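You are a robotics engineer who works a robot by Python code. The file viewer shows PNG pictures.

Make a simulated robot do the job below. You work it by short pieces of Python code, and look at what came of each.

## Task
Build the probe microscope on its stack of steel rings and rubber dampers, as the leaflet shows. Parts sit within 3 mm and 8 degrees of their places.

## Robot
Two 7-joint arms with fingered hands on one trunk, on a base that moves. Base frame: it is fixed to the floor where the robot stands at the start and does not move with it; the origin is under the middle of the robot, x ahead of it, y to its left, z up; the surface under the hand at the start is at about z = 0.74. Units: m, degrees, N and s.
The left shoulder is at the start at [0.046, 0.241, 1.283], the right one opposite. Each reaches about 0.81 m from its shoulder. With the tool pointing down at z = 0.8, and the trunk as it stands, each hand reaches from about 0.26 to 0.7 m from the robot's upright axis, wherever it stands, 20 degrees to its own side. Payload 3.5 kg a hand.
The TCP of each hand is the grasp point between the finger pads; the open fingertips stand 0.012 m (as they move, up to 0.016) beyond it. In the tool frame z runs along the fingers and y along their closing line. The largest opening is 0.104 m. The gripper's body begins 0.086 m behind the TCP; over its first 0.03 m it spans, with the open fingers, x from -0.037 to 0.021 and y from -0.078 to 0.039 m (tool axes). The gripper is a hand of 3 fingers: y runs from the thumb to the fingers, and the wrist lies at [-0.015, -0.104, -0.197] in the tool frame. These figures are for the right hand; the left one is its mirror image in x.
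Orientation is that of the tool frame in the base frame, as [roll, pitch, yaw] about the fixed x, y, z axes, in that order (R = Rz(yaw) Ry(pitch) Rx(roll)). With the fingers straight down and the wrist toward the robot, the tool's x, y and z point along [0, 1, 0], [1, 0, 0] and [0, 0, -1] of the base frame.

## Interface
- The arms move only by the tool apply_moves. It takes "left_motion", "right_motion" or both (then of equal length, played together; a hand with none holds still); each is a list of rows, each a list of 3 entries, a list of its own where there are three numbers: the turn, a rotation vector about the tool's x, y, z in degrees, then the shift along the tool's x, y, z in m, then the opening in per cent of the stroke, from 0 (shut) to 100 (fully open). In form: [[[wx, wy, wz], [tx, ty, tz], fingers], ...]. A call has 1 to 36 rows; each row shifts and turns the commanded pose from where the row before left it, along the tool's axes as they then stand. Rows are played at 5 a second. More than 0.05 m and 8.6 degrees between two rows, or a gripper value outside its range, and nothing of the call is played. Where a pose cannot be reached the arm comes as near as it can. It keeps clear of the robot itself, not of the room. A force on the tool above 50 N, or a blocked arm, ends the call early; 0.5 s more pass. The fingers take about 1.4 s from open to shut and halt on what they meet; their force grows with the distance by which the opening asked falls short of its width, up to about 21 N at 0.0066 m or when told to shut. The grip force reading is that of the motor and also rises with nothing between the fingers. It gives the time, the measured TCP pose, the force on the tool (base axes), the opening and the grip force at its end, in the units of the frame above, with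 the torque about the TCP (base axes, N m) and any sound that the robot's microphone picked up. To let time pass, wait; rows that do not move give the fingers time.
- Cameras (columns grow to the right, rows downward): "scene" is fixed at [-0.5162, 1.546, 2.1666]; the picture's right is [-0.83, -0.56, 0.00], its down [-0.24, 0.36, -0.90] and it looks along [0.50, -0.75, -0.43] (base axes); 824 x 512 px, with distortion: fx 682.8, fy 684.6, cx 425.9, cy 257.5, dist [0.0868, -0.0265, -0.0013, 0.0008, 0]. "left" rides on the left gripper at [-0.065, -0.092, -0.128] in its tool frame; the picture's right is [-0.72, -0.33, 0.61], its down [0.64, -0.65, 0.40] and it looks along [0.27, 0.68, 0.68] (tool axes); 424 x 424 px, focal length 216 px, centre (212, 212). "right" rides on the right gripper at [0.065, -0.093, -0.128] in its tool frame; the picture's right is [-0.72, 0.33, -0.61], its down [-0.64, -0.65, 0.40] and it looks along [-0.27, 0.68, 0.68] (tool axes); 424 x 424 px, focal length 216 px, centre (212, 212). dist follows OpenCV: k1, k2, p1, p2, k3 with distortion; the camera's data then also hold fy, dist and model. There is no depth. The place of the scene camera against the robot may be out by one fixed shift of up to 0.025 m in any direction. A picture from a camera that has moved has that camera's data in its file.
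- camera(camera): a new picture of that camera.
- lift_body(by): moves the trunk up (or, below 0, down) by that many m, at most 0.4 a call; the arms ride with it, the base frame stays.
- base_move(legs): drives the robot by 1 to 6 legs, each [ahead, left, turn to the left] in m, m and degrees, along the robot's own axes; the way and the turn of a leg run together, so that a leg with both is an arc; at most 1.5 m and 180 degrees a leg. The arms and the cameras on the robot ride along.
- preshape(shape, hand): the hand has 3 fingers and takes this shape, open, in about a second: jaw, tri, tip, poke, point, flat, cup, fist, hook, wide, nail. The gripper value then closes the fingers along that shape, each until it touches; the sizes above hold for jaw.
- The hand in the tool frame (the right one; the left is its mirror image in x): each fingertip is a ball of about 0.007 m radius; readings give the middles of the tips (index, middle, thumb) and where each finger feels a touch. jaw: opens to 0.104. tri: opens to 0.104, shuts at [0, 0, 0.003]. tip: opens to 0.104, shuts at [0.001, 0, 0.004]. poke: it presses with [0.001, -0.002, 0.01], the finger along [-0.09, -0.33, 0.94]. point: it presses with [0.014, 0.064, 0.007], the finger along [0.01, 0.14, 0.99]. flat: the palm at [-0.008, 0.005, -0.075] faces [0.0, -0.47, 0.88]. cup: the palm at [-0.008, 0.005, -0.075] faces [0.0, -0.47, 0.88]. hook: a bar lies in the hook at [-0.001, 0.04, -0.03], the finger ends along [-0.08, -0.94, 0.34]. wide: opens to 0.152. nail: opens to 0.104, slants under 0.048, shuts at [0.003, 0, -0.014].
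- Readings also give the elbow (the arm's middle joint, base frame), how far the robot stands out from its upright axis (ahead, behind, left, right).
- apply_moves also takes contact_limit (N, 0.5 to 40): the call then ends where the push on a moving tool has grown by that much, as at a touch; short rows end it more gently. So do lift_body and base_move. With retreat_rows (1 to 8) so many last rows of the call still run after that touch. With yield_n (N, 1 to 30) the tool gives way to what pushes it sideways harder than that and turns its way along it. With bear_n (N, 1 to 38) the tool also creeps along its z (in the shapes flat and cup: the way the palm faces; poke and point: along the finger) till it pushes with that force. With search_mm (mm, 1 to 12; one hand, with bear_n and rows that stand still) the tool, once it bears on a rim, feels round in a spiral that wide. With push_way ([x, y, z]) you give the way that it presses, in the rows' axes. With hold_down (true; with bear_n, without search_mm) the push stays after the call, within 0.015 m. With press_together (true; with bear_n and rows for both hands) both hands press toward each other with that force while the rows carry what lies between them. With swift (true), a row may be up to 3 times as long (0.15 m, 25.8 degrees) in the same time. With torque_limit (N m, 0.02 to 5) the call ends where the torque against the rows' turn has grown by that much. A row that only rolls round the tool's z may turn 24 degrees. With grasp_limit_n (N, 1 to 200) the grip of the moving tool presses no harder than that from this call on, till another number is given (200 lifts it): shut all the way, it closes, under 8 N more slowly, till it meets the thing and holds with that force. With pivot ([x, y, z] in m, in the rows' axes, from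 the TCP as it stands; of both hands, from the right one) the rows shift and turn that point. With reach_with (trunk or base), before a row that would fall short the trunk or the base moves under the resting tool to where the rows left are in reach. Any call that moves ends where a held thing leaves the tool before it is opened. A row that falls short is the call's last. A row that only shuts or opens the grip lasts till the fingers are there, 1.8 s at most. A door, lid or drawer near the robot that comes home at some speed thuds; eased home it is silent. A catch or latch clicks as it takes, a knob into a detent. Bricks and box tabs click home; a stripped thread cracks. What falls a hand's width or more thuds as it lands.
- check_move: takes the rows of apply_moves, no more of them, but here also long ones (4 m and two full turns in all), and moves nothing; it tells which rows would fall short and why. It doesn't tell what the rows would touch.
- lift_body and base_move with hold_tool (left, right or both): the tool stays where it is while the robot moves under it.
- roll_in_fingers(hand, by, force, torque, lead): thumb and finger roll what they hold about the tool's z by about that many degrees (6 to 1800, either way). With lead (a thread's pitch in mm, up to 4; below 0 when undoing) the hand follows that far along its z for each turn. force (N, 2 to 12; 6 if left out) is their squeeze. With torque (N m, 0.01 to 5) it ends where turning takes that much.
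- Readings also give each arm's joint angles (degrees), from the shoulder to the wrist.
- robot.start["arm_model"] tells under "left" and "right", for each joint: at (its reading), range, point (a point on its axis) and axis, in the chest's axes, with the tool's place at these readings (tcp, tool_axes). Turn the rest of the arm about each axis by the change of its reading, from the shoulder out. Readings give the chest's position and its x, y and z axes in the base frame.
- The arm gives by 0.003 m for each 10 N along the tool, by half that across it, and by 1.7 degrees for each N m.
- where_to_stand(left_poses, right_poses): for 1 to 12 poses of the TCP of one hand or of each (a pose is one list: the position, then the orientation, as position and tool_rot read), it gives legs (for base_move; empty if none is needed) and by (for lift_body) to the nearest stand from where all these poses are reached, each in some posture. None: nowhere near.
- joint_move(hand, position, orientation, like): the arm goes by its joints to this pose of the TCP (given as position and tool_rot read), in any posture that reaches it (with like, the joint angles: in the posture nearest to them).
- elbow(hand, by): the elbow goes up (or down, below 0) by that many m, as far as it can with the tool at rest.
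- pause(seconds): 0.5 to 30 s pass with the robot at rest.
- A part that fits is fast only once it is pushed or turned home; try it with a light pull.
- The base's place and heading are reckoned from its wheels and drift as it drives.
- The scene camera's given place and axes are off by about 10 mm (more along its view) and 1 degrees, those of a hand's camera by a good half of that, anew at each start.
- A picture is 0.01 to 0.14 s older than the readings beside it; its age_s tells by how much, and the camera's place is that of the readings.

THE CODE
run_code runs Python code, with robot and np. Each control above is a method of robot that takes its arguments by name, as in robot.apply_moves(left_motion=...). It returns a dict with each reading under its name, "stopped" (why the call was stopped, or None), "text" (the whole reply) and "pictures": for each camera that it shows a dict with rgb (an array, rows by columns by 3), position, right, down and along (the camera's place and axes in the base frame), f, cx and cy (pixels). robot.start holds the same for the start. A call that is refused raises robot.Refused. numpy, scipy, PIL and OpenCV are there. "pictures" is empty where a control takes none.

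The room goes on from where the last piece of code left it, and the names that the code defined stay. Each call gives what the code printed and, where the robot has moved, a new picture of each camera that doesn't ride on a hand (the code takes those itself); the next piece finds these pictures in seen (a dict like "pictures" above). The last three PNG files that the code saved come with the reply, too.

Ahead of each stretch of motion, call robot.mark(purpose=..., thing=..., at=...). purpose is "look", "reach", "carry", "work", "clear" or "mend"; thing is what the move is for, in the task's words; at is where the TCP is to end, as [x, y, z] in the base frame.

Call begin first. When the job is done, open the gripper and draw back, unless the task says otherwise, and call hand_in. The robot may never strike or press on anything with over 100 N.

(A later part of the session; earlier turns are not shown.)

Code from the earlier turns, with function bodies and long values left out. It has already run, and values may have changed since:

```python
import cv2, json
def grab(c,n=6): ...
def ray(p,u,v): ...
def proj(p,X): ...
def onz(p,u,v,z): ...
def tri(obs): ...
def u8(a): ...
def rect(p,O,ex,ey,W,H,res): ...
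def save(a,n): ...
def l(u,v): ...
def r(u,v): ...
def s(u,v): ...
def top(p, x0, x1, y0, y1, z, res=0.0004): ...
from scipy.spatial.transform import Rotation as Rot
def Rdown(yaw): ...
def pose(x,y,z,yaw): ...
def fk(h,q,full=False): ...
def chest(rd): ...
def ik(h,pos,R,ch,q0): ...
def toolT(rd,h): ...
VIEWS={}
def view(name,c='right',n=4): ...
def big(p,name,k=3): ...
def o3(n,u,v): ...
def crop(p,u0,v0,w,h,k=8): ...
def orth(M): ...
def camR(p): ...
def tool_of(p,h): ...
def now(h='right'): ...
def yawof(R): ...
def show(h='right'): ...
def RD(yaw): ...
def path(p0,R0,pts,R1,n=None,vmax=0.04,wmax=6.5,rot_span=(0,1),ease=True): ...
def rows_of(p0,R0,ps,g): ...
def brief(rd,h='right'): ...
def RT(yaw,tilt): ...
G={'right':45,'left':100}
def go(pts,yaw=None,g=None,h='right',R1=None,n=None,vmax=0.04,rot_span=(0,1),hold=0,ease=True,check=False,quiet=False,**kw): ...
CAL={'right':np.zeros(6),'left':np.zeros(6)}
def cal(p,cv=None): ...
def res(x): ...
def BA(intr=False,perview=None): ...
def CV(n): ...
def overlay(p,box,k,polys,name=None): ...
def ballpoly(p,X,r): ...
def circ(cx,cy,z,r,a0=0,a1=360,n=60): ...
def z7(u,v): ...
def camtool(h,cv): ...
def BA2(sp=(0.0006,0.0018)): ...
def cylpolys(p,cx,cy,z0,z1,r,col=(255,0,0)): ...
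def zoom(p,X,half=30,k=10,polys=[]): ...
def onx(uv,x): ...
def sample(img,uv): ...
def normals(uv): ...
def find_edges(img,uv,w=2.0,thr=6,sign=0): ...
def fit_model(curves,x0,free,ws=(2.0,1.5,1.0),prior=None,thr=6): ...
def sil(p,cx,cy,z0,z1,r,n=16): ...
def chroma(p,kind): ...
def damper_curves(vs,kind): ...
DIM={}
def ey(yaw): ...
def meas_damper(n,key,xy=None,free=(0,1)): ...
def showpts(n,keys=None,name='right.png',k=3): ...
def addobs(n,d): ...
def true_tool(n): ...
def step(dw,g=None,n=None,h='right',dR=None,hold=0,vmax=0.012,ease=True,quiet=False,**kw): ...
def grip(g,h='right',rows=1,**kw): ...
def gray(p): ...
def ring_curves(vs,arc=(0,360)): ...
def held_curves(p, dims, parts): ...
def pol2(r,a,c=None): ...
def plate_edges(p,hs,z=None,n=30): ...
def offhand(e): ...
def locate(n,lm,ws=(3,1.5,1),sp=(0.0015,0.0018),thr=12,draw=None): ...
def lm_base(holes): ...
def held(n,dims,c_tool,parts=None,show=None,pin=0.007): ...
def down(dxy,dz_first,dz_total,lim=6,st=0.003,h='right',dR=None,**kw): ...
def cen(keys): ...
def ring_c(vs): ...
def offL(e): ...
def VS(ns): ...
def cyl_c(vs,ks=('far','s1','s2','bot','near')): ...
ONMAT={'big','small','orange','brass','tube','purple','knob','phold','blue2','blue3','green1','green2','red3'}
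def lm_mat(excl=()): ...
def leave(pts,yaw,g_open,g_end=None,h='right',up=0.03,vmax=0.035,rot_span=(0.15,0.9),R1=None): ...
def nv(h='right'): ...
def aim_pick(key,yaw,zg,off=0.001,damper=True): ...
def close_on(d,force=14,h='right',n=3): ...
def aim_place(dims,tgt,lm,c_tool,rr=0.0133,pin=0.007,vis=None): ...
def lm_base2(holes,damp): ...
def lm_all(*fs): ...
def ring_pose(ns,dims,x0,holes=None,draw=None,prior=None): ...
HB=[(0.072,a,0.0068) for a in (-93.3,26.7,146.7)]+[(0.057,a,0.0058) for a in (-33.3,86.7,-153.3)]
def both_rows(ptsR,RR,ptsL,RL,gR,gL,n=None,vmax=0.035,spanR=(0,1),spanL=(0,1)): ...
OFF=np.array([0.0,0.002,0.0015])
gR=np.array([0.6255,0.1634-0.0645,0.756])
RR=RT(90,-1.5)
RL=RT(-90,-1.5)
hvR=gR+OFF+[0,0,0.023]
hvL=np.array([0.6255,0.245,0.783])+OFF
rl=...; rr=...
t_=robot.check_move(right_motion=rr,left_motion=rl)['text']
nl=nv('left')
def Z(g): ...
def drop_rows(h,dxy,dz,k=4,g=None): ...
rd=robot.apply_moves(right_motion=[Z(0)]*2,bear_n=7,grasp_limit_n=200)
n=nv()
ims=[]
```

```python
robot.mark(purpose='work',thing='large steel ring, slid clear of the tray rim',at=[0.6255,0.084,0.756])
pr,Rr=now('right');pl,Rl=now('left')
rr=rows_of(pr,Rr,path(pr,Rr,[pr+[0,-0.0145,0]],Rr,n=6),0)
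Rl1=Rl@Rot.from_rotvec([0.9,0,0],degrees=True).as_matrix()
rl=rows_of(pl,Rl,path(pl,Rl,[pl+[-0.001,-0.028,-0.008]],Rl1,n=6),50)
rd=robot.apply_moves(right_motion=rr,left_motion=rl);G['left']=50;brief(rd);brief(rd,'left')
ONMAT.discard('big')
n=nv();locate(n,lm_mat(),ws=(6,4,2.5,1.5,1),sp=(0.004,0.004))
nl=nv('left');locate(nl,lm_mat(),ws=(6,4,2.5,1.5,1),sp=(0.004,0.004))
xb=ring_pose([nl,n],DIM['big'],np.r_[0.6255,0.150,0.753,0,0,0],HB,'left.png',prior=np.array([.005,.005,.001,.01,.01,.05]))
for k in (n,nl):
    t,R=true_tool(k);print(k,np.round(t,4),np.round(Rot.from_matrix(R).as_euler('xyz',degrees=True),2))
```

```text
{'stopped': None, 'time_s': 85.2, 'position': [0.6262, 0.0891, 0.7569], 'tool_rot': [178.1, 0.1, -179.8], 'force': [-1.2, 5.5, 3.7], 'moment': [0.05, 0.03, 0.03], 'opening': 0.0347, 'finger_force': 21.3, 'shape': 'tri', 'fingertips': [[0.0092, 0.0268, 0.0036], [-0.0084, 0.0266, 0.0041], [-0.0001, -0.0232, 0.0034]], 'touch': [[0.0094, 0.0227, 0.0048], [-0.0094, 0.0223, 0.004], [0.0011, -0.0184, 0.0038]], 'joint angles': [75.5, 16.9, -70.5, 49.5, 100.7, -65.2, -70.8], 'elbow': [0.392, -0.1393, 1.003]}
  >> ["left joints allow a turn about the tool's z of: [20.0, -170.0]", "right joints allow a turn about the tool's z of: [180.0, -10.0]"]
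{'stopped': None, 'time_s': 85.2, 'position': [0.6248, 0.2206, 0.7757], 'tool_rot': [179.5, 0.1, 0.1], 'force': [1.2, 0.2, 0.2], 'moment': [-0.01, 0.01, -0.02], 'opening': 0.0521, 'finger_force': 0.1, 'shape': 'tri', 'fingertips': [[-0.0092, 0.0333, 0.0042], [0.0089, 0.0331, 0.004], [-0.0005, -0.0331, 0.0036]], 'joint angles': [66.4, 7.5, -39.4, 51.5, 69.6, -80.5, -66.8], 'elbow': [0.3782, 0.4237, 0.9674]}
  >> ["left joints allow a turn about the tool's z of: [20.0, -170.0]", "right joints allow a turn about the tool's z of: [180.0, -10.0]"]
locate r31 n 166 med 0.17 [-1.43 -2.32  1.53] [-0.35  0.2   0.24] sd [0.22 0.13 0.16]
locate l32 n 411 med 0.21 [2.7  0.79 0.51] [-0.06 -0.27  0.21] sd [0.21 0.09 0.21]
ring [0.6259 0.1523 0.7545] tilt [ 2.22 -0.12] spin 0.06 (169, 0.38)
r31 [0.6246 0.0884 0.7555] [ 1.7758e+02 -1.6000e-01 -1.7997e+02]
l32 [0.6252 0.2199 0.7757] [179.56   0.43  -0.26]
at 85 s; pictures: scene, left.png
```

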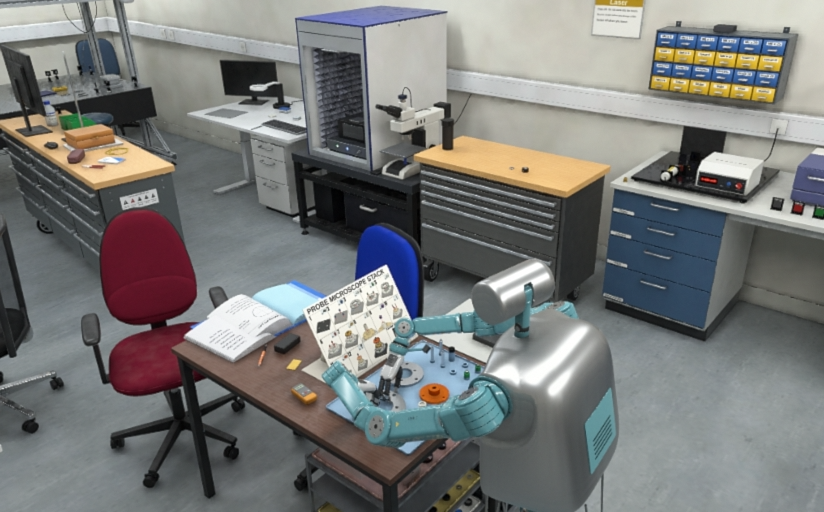

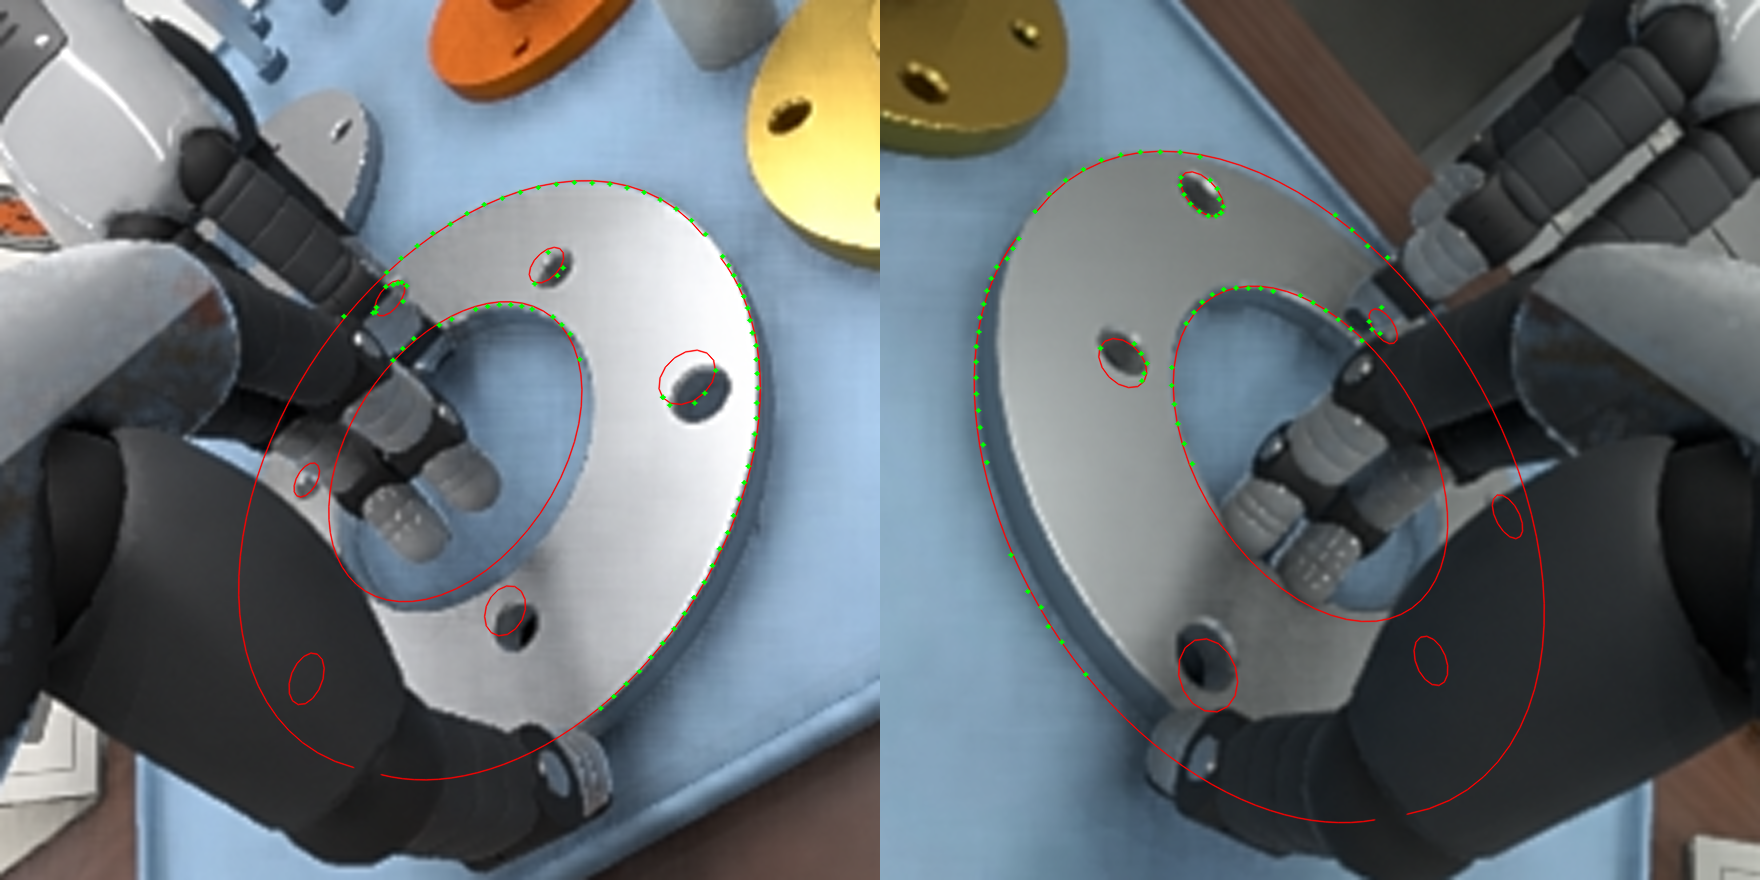

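```python
def ring_pose(ns,dims,x0,holes=None,draw=None,prior=None,ws=(3,2,1.2,1),free=None,masks=None):
    th=dims[3]-dims[2];ro,ri=dims[4:6]
    VV=VS(ns)
    if masks: VV=[(p,(lambda e,mf=mf,m=masks.get(n_):mf(e)&(m(e) if m else True))) for (p,mf),n_ in zip(VV,ns)]
    def cu(x):
        Rr=Rot.from_rotvec([x[3],x[4],0]).as_matrix()@Rot.from_rotvec([0,0,x[5]]).as_matrix();c=x[:3];out=[]
        for p,mf in VV:
            q={'position':Rr.T@(p['position']-c)}
            S_=sil(q,0,0,-th,0,ro,50)
            cs=[S_['far'],S_['bot'],S_['near']]+([circ(0,0,0,ri,n=60)] if ri>0.001 else [])
            for (hr,ha,r_) in (holes or []): cs.append(circ(*pol2(hr,ha,np.zeros(2)),0,r_,n=16))
            out+=[(p,p['rgb'],X@Rr.T+c,0,mf) for X in cs]
        return out
    fr=list(free if free is not None else range(6))
    pr=np.array([.005]*3+[.1]*3) if prior is None else np.array(prior)
    x,st_,E=fit_model(cu,x0,fr,ws=ws,thr=10,prior=pr[fr])
    print('ring',np.round(x[:3],4),'tilt',np.round(np.degrees(x[3:5]),2),'spin',np.round(np.degrees(x[5]),2),st_)
    if draw:
        ims=[];cs=cu(x);m=len(cs)//len(ns)
        for j,n in enumerate(ns):
            p=cs[j*m][0];pol=[(proj(p,c_[2]),(255,0,0)) for c_ in cs[j*m:(j+1)*m]]
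            for e,nr,ok in E[j*m:(j+1)*m]: pol+=[(q,(0,255,0)) for q in e[ok]]
            ims.append(zoom(p,x[:3],110,4 if len(ns)>1 else 6,pol))
        save(np.hstack(ims),draw)
    return x
for ns in ([nl],[n],[nl,n]):
    xb=ring_pose(ns,DIM['big'],np.r_[0.6255,0.1546,0.7525,0,0,0],HB,'left.png',free=[0,1,5])
```

```text
ring [0.6253 0.1548 0.7525] tilt [0. 0.] spin -0.61 (153, 0.16)
ring [0.6251 0.1546 0.7525] tilt [0. 0.] spin -1.49 (143, 0.22)
ring [0.6252 0.1546 0.7525] tilt [0. 0.] spin -0.96 (296, 0.2)
at 85 s; pictures: left.png
```

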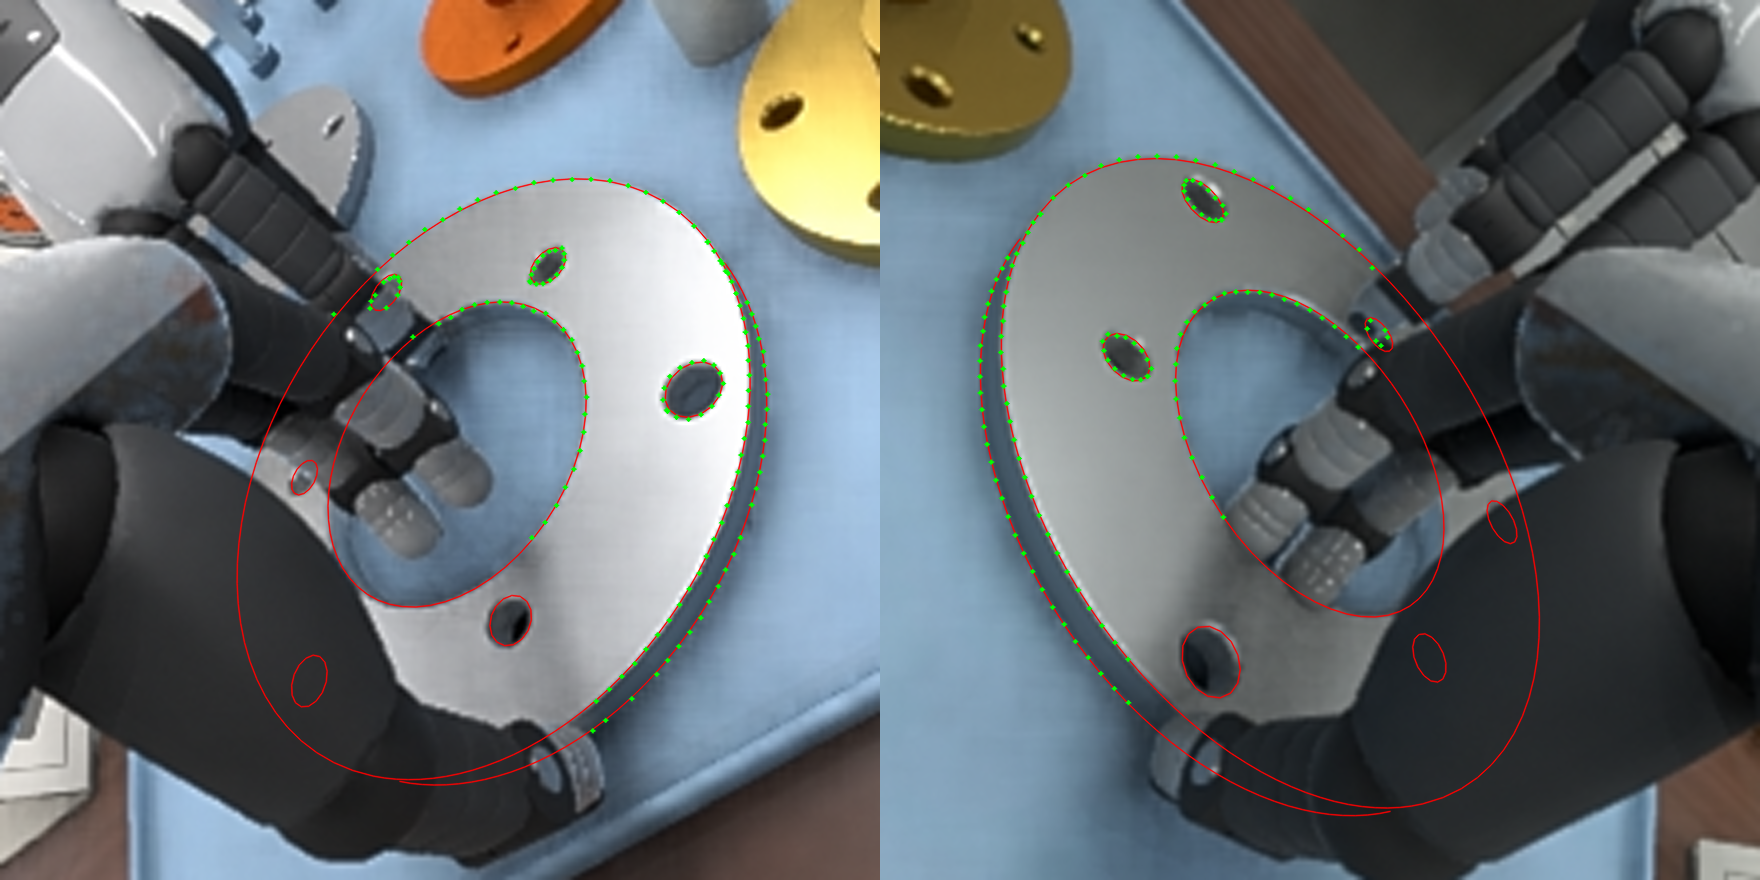

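```python
robot.mark(purpose='reach',thing='large steel ring, left side',at=[0.6252,0.216,0.755])
pr,Rr=now('right')
rr=rows_of(pr,Rr,[(pr+[0,-0.003*a,0],Rr) for a in (0.5,1,1,1)],0)
rl=drop_rows('left',[0,-0.0036],0.018,g=47)
rd=robot.apply_moves(right_motion=rr,left_motion=rl);brief(rd);brief(rd,'left')
rd=robot.apply_moves(left_motion=[Z(47)]*3,bear_n=5,hold_down=True);brief(rd,'left')
nl=nv('left');locate(nl,lm_mat(),ws=(6,4,2.5,1.5,1),sp=(0.004,0.004));print(true_tool(nl)[0])
save(crop(VIEWS[nl],110,130,200,200,5),'left.png')
```

```text
{'stopped': None, 'time_s': 86.3, 'position': [0.6262, 0.0861, 0.7569], 'tool_rot': [178.1, 0.1, -179.8], 'force': [0.4, 5.0, 4.0], 'moment': [0.05, 0.0, 0.04], 'opening': 0.0349, 'finger_force': 20.7, 'shape': 'tri', 'fingertips': [[0.0092, 0.0268, 0.0036], [-0.0084, 0.0266, 0.0041], [-0.0001, -0.0232, 0.0034]], 'touch': [[0.009, 0.0227, 0.0042], [-0.0099, 0.022, 0.0041], [0.0018, -0.0187, 0.004]], 'joint angles': [75.4, 17.2, -70.5, 49.7, 100.7, -65.3, -70.9], 'elbow': [0.3916, -0.1378, 1.0037]}
  >> ["left joints allow a turn about the tool's z of: [10.0, -170.0]", "right joints allow a turn about the tool's z of: [180.0, -10.0]"]
{'stopped': None, 'time_s': 86.3, 'position': [0.6241, 0.2166, 0.7598], 'tool_rot': [179.5, 0.1, 0.1], 'force': [-0.1, 0.1, -0.1], 'moment': [0.0, -0.01, 0.03], 'opening': 0.0488, 'finger_force': 0.1, 'shape': 'tri', 'fingertips': [[-0.009, 0.0311, 0.0042], [0.0087, 0.0315, 0.0042], [0.0, -0.0324, 0.0031]], 'joint angles': [65.8, 6.3, -39.6, 48.5, 69.2, -78.5, -69.1], 'elbow': [0.3784, 0.4207, 0.965]}
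  >> ["left joints allow a turn about the tool's z of: [10.0, -170.0]", "right joints allow a turn about the tool's z of: [180.0, -10.0]"]
{'stopped': None, 'time_s': 87.2, 'position': [0.6234, 0.2174, 0.7573], 'tool_rot': [179.6, 0.0, 0.0], 'force': [0.0, 0.6, 5.6], 'mean force': [-0.06, 0.15, 2.61], 'still pressing with': 5, 'moment': [0.14, 0.0, -0.03], 'opening': 0.0489, 'finger_force': 0.0, 'shape': 'tri', 'fingertips': [[-0.009, 0.0311, 0.0042], [0.0087, 0.0315, 0.0042], [0.0, -0.0324, 0.0031]], 'touch': [[-0.0124, 0.0333, 0.0121], [0.0121, 0.0306, 0.0124], [-0.0037, -0.0358, 0.0118]], 'joint angles': [65.8, 6.1, -39.6, 47.9, 69.1, -78.2, -69.5], 'elbow': [0.3775, 0.417, 0.9659]}
  >> ["left joints allow a turn about the tool's z of: [10.0, -170.0]"]
locate l33 n 384 med 0.22 [ 3.27 -0.09  0.15] [-0.01 -0.28  0.24] sd [0.17 0.09 0.19]
[0.62462438 0.2162474  0.75515392]
at 87 s; pictures: scene, left.png
```

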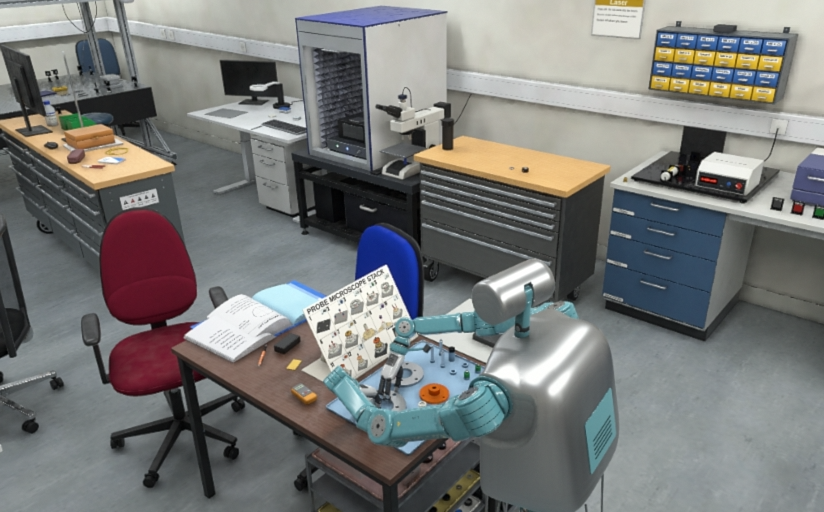

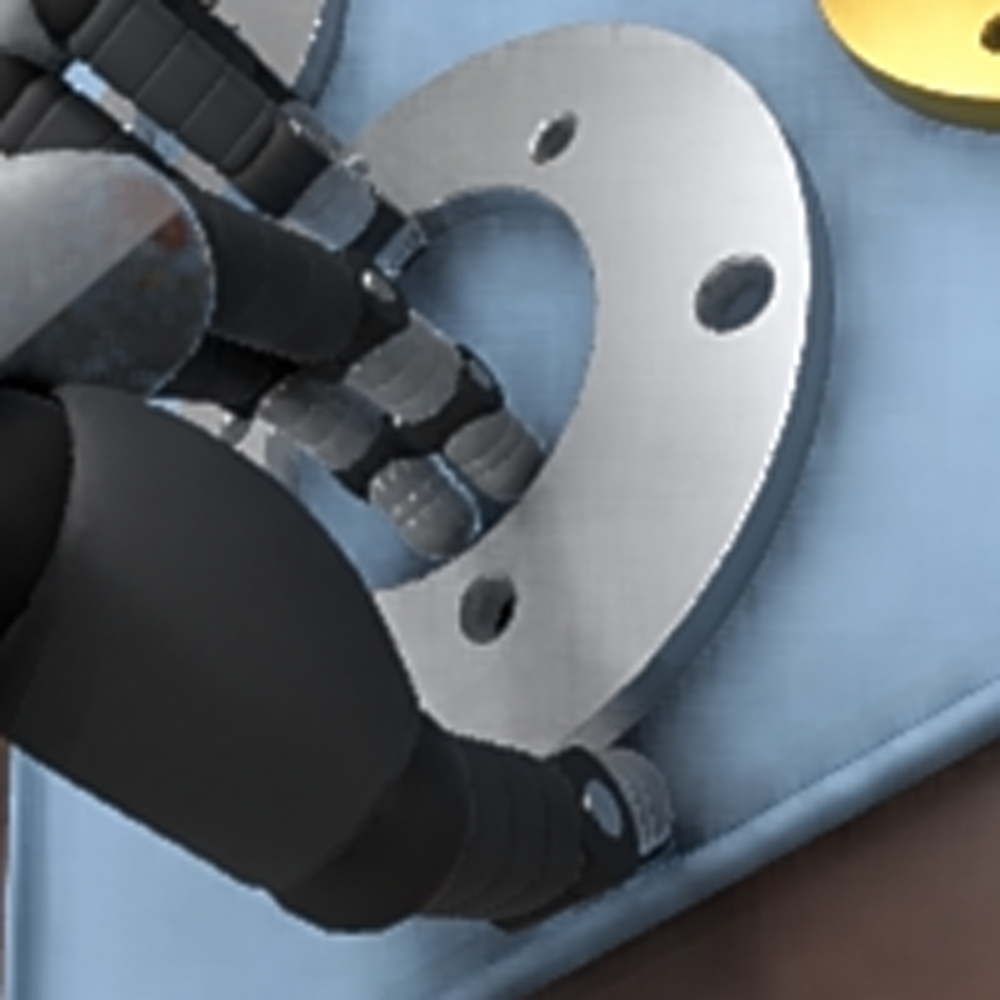

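```python
rd=robot.apply_moves(left_motion=[Z(0)]*2,bear_n=5,grasp_limit_n=200);brief(rd,'left');G['left']=0
def both_rel(dR_,dL_,n,hold=0,rot=None,piv=None,g=(None,None),ease=True,**kw):
    """world offsets for the two hands; rot: world rotvec (deg) about piv applied to both"""
    mo={}
    for h,d,gg in (('right',dR_,g[0]),('left',dL_,g[1])):
        p0,R0=now(h);ps=[]
        for u in np.arange(1,n+1)/n:
            s_=0.5*u+0.5*(3*u*u-2*u**3) if ease else u
            if rot is None: ps.append((p0+np.array(d)*s_,R0))
            else:
                Q=Rot.from_rotvec(np.array(rot)*s_,degrees=True).as_matrix();ps.append((piv+Q@(p0-piv)+np.array(d)*s_,Q@R0))
        ps+=[ps[-1]]*hold
        mo[h+'_motion']=rows_of(p0,R0,ps,G[h] if gg is None else gg)
        if gg is not None: G[h]=gg
    rd=robot.apply_moves(**mo,**kw);brief(rd);brief(rd,'left');return rd
robot.mark(purpose='carry',thing='large steel ring',at=[0.6255,0.087,0.765])
rd=both_rel([0,0.0025,0.010],[0,0,0.010],5,hold=3)
def two_views(lm,sp=(0.004,0.004),ws=(6,4,2.5,1.5,1)):
    n=nv();nl=nv('left')
    locate(n,lm,ws=ws,sp=sp);locate(nl,lm,ws=ws,sp=sp)
    for k in (n,nl):
        t,R=true_tool(k);print(k,np.round(t,4),np.round(Rot.from_matrix(R).as_euler('xyz',degrees=True),2))
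    return n,nl
n,nl=two_views(lm_mat())
zz=(true_tool(n)[0][2]+true_tool(nl)[0][2])/2-0.003
xb=ring_pose([nl,n],DIM['big'],np.r_[0.6252,0.151,zz,0,0,np.radians(-1)],HB,'left.png')
```

```text
{'stopped': None, 'time_s': 88.2, 'position': [0.6237, 0.2177, 0.7576], 'tool_rot': [179.7, 0.0, 0.0], 'force': [0.0, 1.0, 6.3], 'mean force': [-0.11, 0.6, 6.06], 'moment': [0.18, -0.01, 0.03], 'opening': 0.0415, 'finger_force': 0.2, 'shape': 'tri', 'fingertips': [[-0.0089, 0.0275, 0.0045], [0.0098, 0.0281, 0.0035], [-0.0001, -0.0294, 0.0025]], 'touch': [[-0.0117, 0.0258, 0.0079], [0.0109, 0.0235, 0.0063], [-0.0041, -0.032, 0.0116]], 'joint angles': [65.8, 6.1, -39.7, 47.8, 69.0, -78.2, -69.5], 'elbow': [0.3759, 0.4162, 0.9662]}
  >> ["left joints allow a turn about the tool's z of: [10.0, -170.0]"]
{'stopped': 'stopped in row 8 (right hand): the held thing left the tool; the commanded pose is now the measured one', 'time_s': 90.3, 'position': [0.6266, 0.0844, 0.766], 'tool_rot': [178.3, 0.1, -180.0], 'force': [0.2, 1.7, 4.5], 'mean force': [-0.74, 0.07, 0.95], 'moment': [-0.04, -0.01, -0.02], 'opening': 0.0075, 'finger_force': 0.1, 'shape': 'tri', 'fingertips': [[0.0081, 0.0133, 0.0037], [-0.0081, 0.0119, 0.0046], [-0.0003, -0.0077, 0.0028]], 'touch': [[0.0088, 0.0137, 0.0116], None, [-0.0001, -0.0104, 0.012]], 'joint angles': [76.1, 18.0, -70.4, 51.5, 100.3, -65.7, -69.1], 'elbow': [0.3921, -0.1451, 1.006]}
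  >> ["left joints allow a turn about the tool's z of: [10.0, -170.0]", "right joints allow a turn about the tool's z of: [180.0, -20.0]", 'stopped in row 8 (right hand): the held thing left the tool; the commanded pose is now the measured one']
{'stopped': 'stopped in row 8 (right hand): the held thing left the tool; the commanded pose is now the measured one', 'time_s': 90.3, 'position': [0.6248, 0.217, 0.7644], 'tool_rot': [179.6, 0.1, 0.0], 'force': [0.1, 0.0, -0.1], 'mean force': [0.82, -1.15, -3.55], 'moment': [0.02, 0.01, -0.01], 'opening': 0.015, 'finger_force': 21.0, 'shape': 'tri', 'fingertips': [[-0.0082, 0.0098, 0.0027], [0.0093, 0.0087, -0.0003], [-0.0021, 0.0037, -0.004]], 'joint angles': [65.9, 6.5, -39.4, 49.4, 69.2, -79.2, -68.3], 'elbow': [0.3786, 0.42, 0.9646]}
  >> ["left joints allow a turn about the tool's z of: [10.0, -170.0]", "right joints allow a turn about the tool's z of: [180.0, -20.0]", 'stopped in row 8 (right hand): the held thing left the tool; the commanded pose is now the measured one']
locate r34 n 169 med 0.15 [ 0.09 -1.64  3.42] [-0.46  0.21  0.22] sd [0.24 0.14 0.16]
locate l35 n 403 med 0.18 [ 1.75 -0.01  1.18] [ 0.01 -0.23  0.18] sd [0.17 0.08 0.19]
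r34 [0.6247 0.0851 0.7644] [ 1.7792e+02 -1.7000e-01  1.7981e+02]
l35 [0.6246 0.2162 0.7643] [179.59   0.34  -0.26]
ring [0.625  0.152  0.7615] tilt [-0.69 -0.11] spin 1.4 (135, 0.17)
at 91 s; pictures: scene, left.png
```

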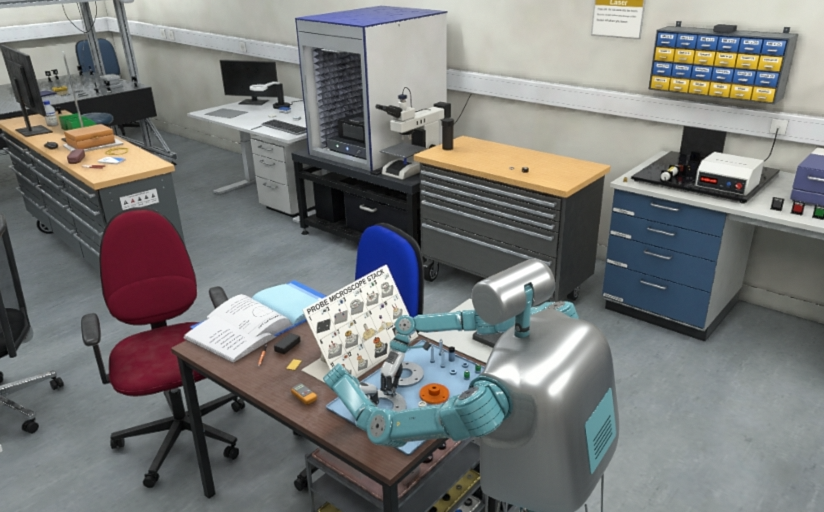

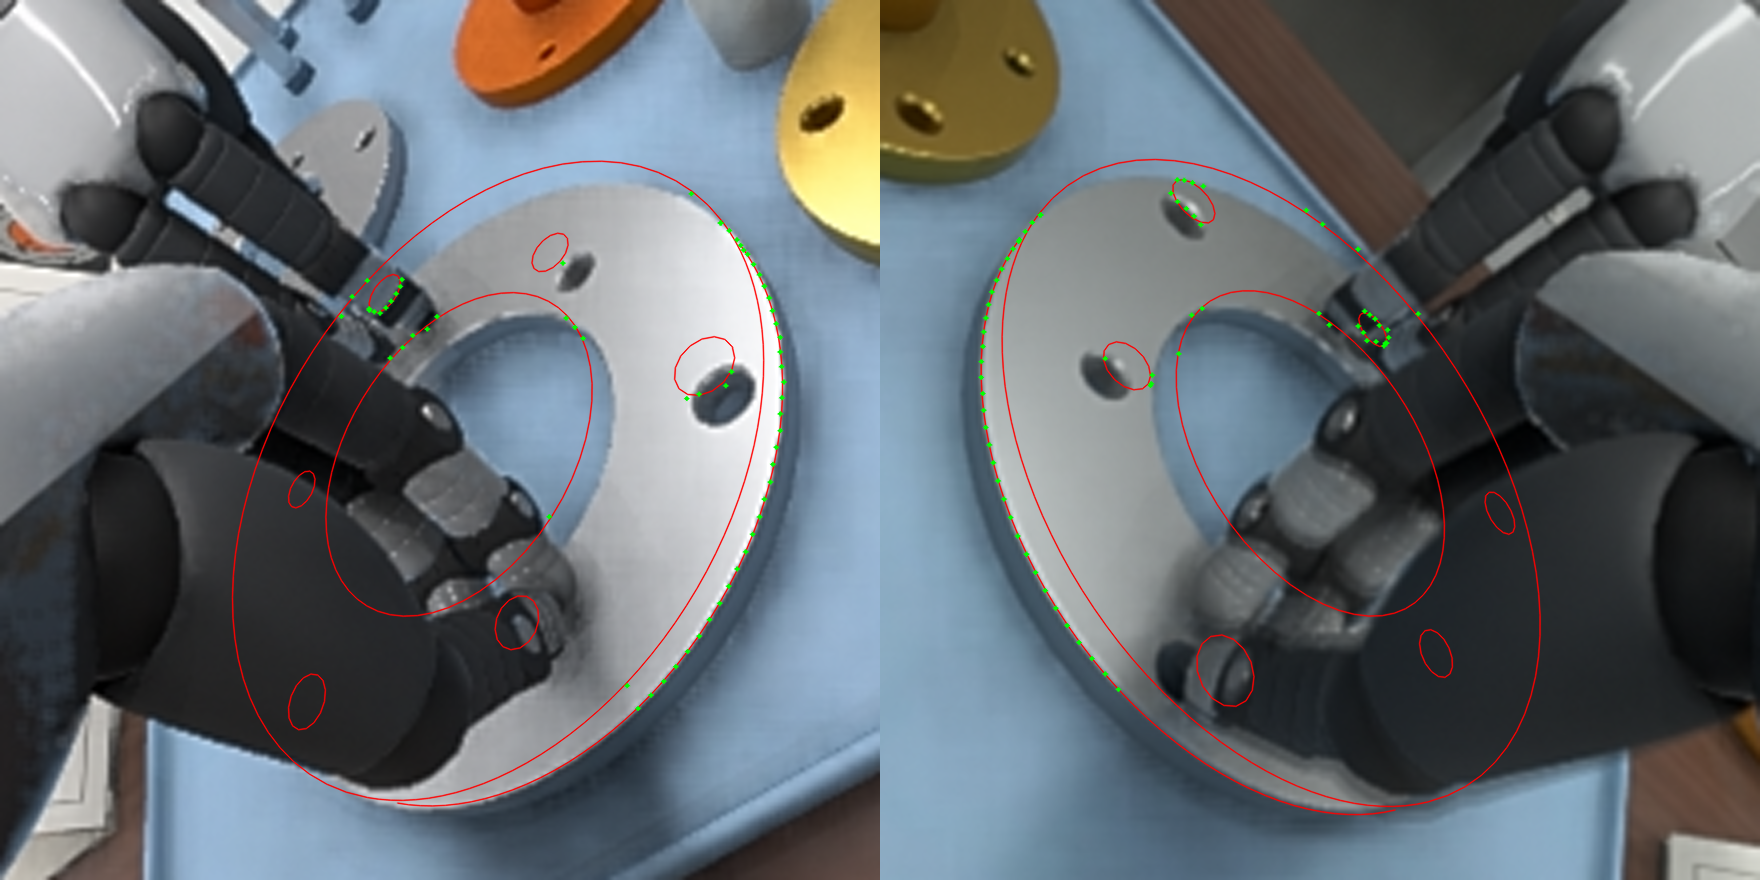

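```python
xb=ring_pose([nl,n],DIM['big'],np.r_[0.6252,0.151,0.7526,0,0,np.radians(-1)],HB,'left.png',free=[0,1,5])
xb2=ring_pose([nl,n],DIM['big'],xb,HB,None)
# thickness and chamfer from the close views
for k in [n,nl,'r27','r15']:
    c0=xb[:2] if k in (n,nl) else [0.6255,0.1634]
    x,st_,E=fit_model(ring_c(VS([k])),[c0[0],c0[1],0.7432,0.7525,0.085,0.0445],[2,3,4,5],ws=(2,1.2,1));print(k,np.round(x,4),st_)
```

```text
ring [0.6247 0.1525 0.7526] tilt [0. 0.] spin -0.5 (309, 0.25)
ring [0.6248 0.1527 0.7522] tilt [0.33 0.48] spin -0.63 (308, 0.24)
r34 [0.6247 0.1525 0.7437 0.7528 0.085  0.0449] (88, 0.17)
l35 [0.6247 0.1525 0.7428 0.7522 0.0847 0.0439] (90, 0.17)
r27 [0.6255 0.1634 0.7435 0.7528 0.0851 0.0449] (93, 0.14)
r15 [0.6255 0.1634 0.7427 0.752  0.0846 0.0439] (95, 0.2)
at 91 s; pictures: left.png
```

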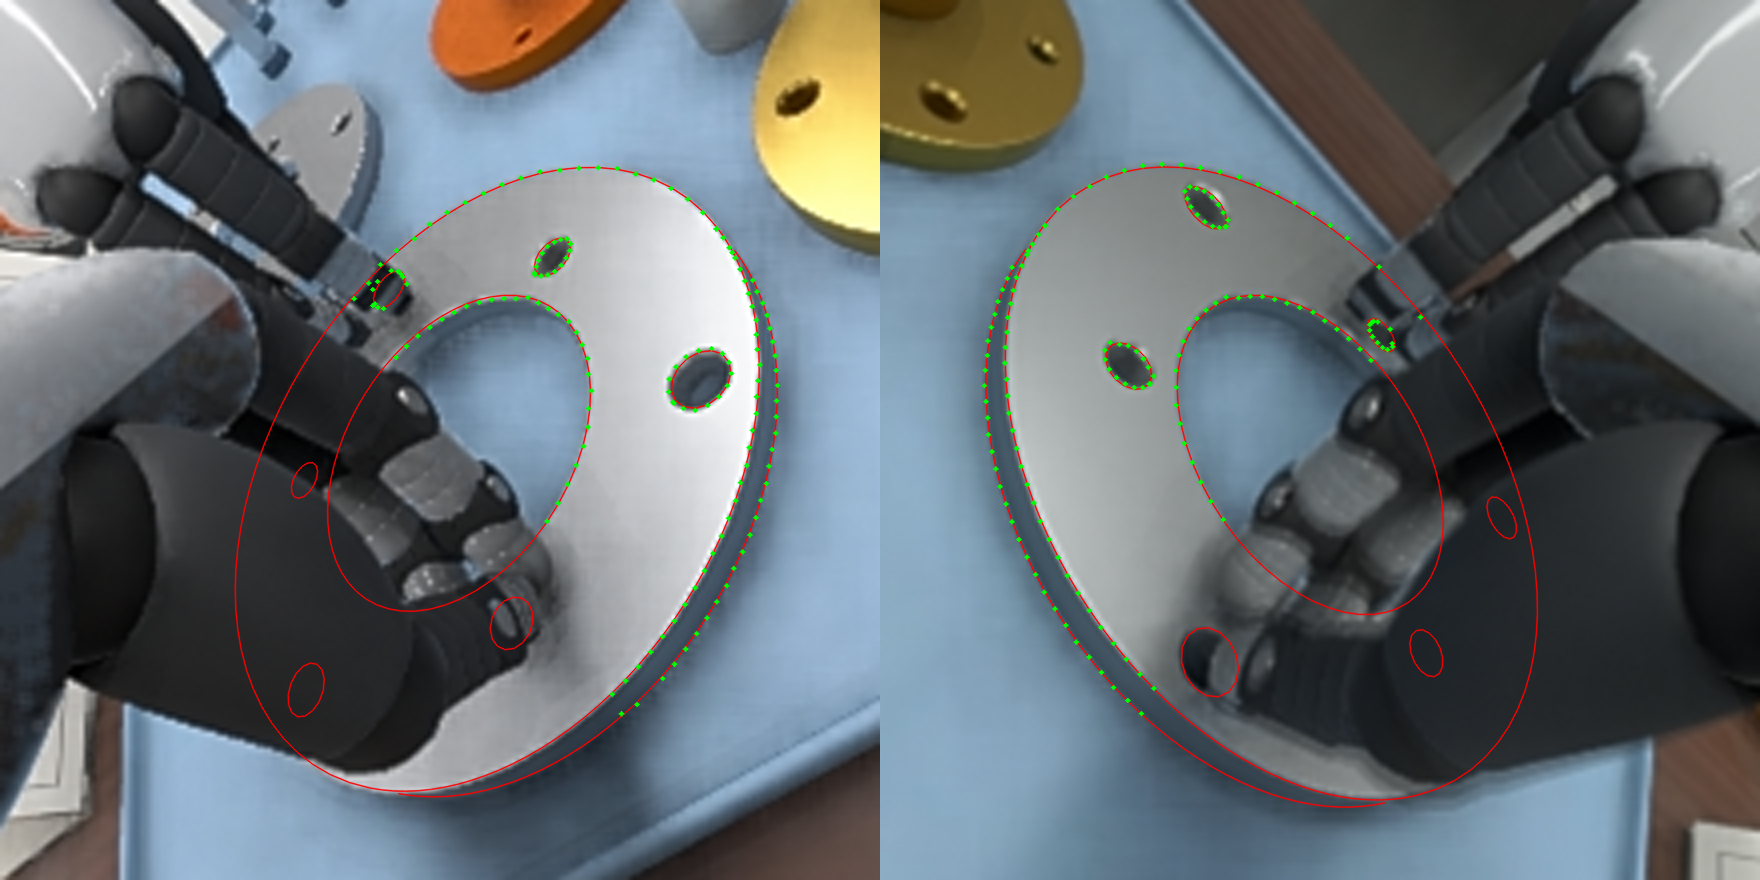

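```python
print([k for k in VIEWS][-16:])
nr_,nl_='r24','l25'
locate(nl_,lm_mat());locate(nr_,lm_mat(),sp=(0.002,0.002))
t,R=true_tool(nr_)
def both_px(ur,ul):
    X,e=tri([(CV(nr_),150+(ur[0]+.5)/5-.5,150+(ur[1]+.5)/5-.5),(CV(nl_),230+(ul[0]-780+.5)/6-.5,(ul[1]+.5)/6-.5)])
    return np.round(R.T@(X-t),4),np.round(e[0],4)
print('index DIP',both_px((432,296),(993,485)))
print('index PIP',both_px((545,165),(915,455)))
print('index tip',both_px((418,385),(1053,440)))
print('middle PIP',both_px((520,345),(1000,402)))
print('thumb IP',both_px((240,810),(1343,188)))
print('thumb tip',both_px((312,665),(1243,292)))
# side view re-projection of the left picture into the tool's y-z plane
im=rect(CV(nl_),t+R@np.array([0.002,0.09,-0.10]),-R[:,1],R[:,2],0.17,0.115,0.00015)
for yy in np.arange(-0.07,0.091,0.01):
    u=int((0.09-yy)/0.00015);cv2.line(im,(u,740),(u,765),(255,0,0),1);cv2.putText(im,'%d'%round(yy*1000),(u-12,735),0,0.5,(255,0,0),1)
for zz in np.arange(-0.09,0.011,0.01):
    v=int((zz+0.10)/0.00015);cv2.line(im,(0,v),(25,v),(255,0,0),1);cv2.putText(im,'%d'%round(zz*1000),(28,v+5),0,0.5,(255,0,0),1)
save(im,'left.png')
```

```text
['l20', 'r21', 'l22', 'l23', 'r24', 'l25', 'r26', 'r27', 'l28', 'r29', 'r30', 'r31', 'l32', 'l33', 'r34', 'l35']
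locate l25 n 255 med 0.15 [-0.31 -1.16 -1.84] [ 0.01  0.28 -0.02] sd [0.48 0.3  0.56]
locate r24 n 162 med 0.15 [-0.58 -0.96  2.41] [-0.26  0.18  0.04] sd [0.12 0.24 0.13]
index DIP (array([ 0.0047,  0.0429, -0.017 ]), np.float64(0.0017))
index PIP (array([ 0.0087,  0.0559, -0.0408]), np.float64(0.0007))
index tip (array([ 0.0009,  0.0258, -0.0146]), np.float64(0.0006))
middle PIP (array([-0.0048,  0.0322, -0.0295]), np.float64(0.0005))
thumb IP (array([ 0.0078, -0.0488, -0.0212]), np.float64(0.0003))
thumb tip (array([ 0.0008, -0.0251, -0.013 ]), np.float64(0.0002))
at 91 s; pictures: left.png
```

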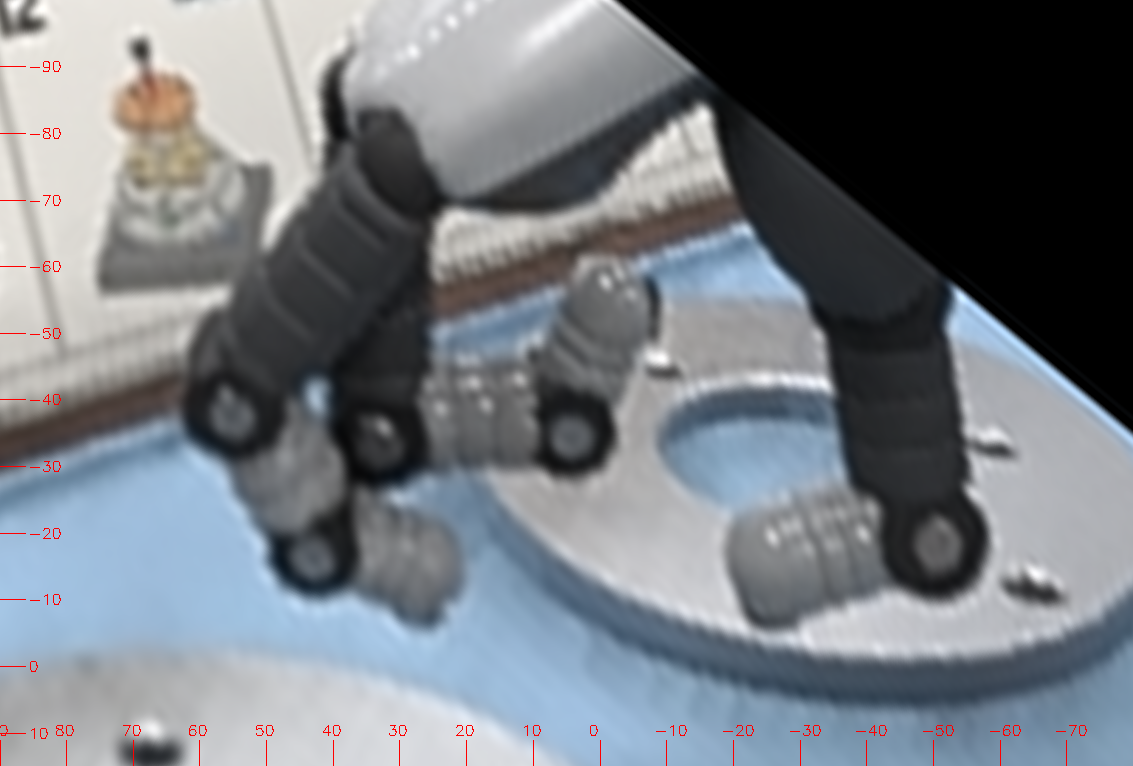

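```python
robot.mark(purpose='mend',thing='large steel ring',at=[0.6247,0.088,0.755])
pr,Rr=now('right');pl,Rl=now('left')
Rr1=Rr@Rot.from_rotvec([1.35,0,0],degrees=True).as_matrix()
dr=np.array([0,0.0027,0]);dl=np.array([0,0.0006,0])
zs=[0.003,0.003,0.003,0.003,0.0,-0.004,-0.0075]
rr=rows_of(pr,Rr,[(pr+dr+[0,0,z],Rr1) for z in zs],47)
rl=rows_of(pl,Rl,[(pl+dl+[0,0,z],Rl) for z in zs],47)
rd=robot.apply_moves(right_motion=rr,left_motion=rl,contact_limit=8);brief(rd);brief(rd,'left')
G['right']=G['left']=47
```

```text
{'stopped': None, 'time_s': 92.6, 'position': [0.6252, 0.0881, 0.7565], 'tool_rot': [179.6, 0.1, -180.0], 'force': [0.7, 0.1, 0.4], 'moment': [0.01, 0.0, 0.02], 'opening': 0.0488, 'finger_force': 0.0, 'shape': 'tri', 'fingertips': [[0.0087, 0.031, 0.0037], [-0.0074, 0.0319, 0.0041], [0.0004, -0.0318, 0.0037]], 'touch': [None, [-0.0129, 0.0315, 0.0129], None], 'joint angles': [75.9, 16.7, -71.0, 49.9, 99.1, -65.4, -69.1], 'elbow': [0.3924, -0.1358, 1.0035]}
  >> ["left joints allow a turn about the tool's z of: [10.0, -170.0]", "right joints allow a turn about the tool's z of: [170.0, -10.0]"]
{'stopped': None, 'time_s': 92.6, 'position': [0.6237, 0.2173, 0.7576], 'tool_rot': [179.6, 0.1, 0.0], 'force': [-0.5, -0.4, 0.1], 'moment': [0.0, -0.01, -0.04], 'opening': 0.0497, 'finger_force': 0.0, 'shape': 'tri', 'fingertips': [[-0.0082, 0.031, 0.0039], [0.0093, 0.0325, 0.0041], [0.0008, -0.0327, 0.003]], 'joint angles': [65.7, 6.2, -39.4, 48.2, 69.1, -78.5, -69.4], 'elbow': [0.379, 0.4181, 0.9656]}
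  >> ["left joints allow a turn about the tool's z of: [10.0, -170.0]", "right joints allow a turn about the tool's z of: [170.0, -10.0]"]
at 93 s; pictures: scene
```

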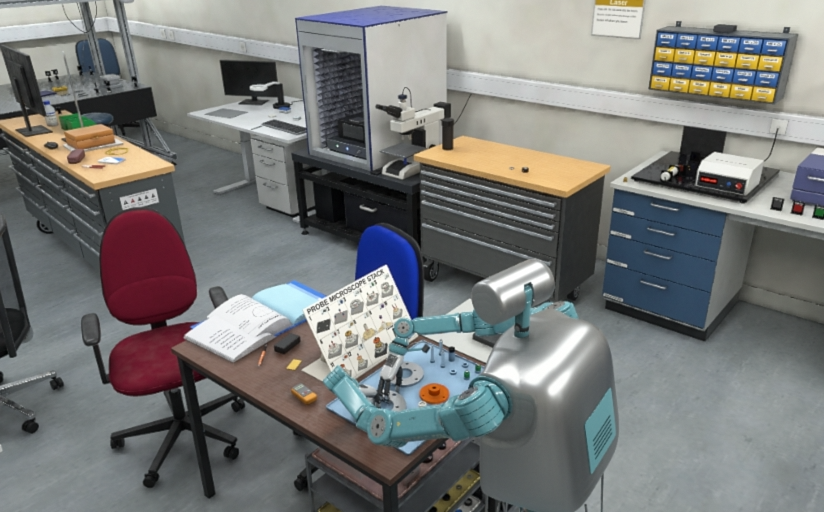

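```python
rows=[[[0,0,0],[0,0,0.0015],47.0],[[0,0,0],[0,0,0.001],47.0],Z(47)]+[Z(0)]*8
rd=robot.apply_moves(right_motion=rows,left_motion=rows,grasp_limit_n=200);brief(rd);brief(rd,'left');G['right']=G['left']=0
n,nl=two_views(lm_mat());nA=(n,nl)
save(np.hstack([crop(VIEWS[nl],150,180,130,140,6),crop(VIEWS[n],144,180,130,140,6)]),'left.png')
```

```text
{'stopped': None, 'time_s': 95.6, 'position': [0.6254, 0.0884, 0.7564], 'tool_rot': [179.7, 0.1, -179.9], 'force': [-0.5, -1.0, 5.6], 'mean force': [-0.39, -0.1, 5.85], 'moment': [-0.14, 0.01, 0.03], 'opening': 0.0334, 'finger_force': 20.7, 'shape': 'tri', 'fingertips': [[0.0089, 0.0252, 0.004], [-0.0077, 0.0251, 0.0039], [-0.0003, -0.0238, 0.0028]], 'touch': [[0.0093, 0.0221, 0.0046], [-0.0099, 0.0212, 0.0043], [0.0013, -0.021, 0.0044]], 'joint angles': [75.9, 16.4, -71.0, 49.5, 99.0, -65.5, -69.2], 'elbow': [0.393, -0.136, 1.0028]}
  >> ["left joints allow a turn about the tool's z of: [10.0, -170.0]", "right joints allow a turn about the tool's z of: [170.0, -10.0]"]
{'stopped': None, 'time_s': 95.6, 'position': [0.6244, 0.2176, 0.7558], 'tool_rot': [179.9, -0.1, 0.0], 'force': [1.0, 1.0, 1.8], 'mean force': [0.17, 0.95, 3.35], 'moment': [0.14, 0.03, 0.01], 'opening': 0.0357, 'finger_force': 20.8, 'shape': 'tri', 'fingertips': [[-0.009, 0.0255, 0.0036], [0.0087, 0.0263, 0.0037], [0.0003, -0.0242, 0.0025]], 'touch': [[-0.01, 0.0213, 0.0038], [0.0086, 0.023, 0.0036], [-0.0001, -0.0202, 0.0039]], 'joint angles': [65.8, 6.2, -39.5, 47.9, 68.9, -78.3, -69.5], 'elbow': [0.3764, 0.4163, 0.9658]}
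  >> ["left joints allow a turn about the tool's z of: [10.0, -170.0]", "right joints allow a turn about the tool's z of: [170.0, -10.0]"]
locate r36 n 169 med 0.16 [-0.18 -1.38  3.16] [-0.46  0.32  0.13] sd [0.2  0.13 0.14]
locate l37 n 395 med 0.2 [ 2.74 -0.51  0.44] [-0.08 -0.24  0.27] sd [0.17 0.09 0.18]
r36 [0.6252 0.0877 0.7548] [179.3   -0.27 179.75]
l37 [0.6251 0.2176 0.7554] [ 1.7981e+02  3.4000e-01 -1.7000e-01]
at 96 s; pictures: scene, left.png
```

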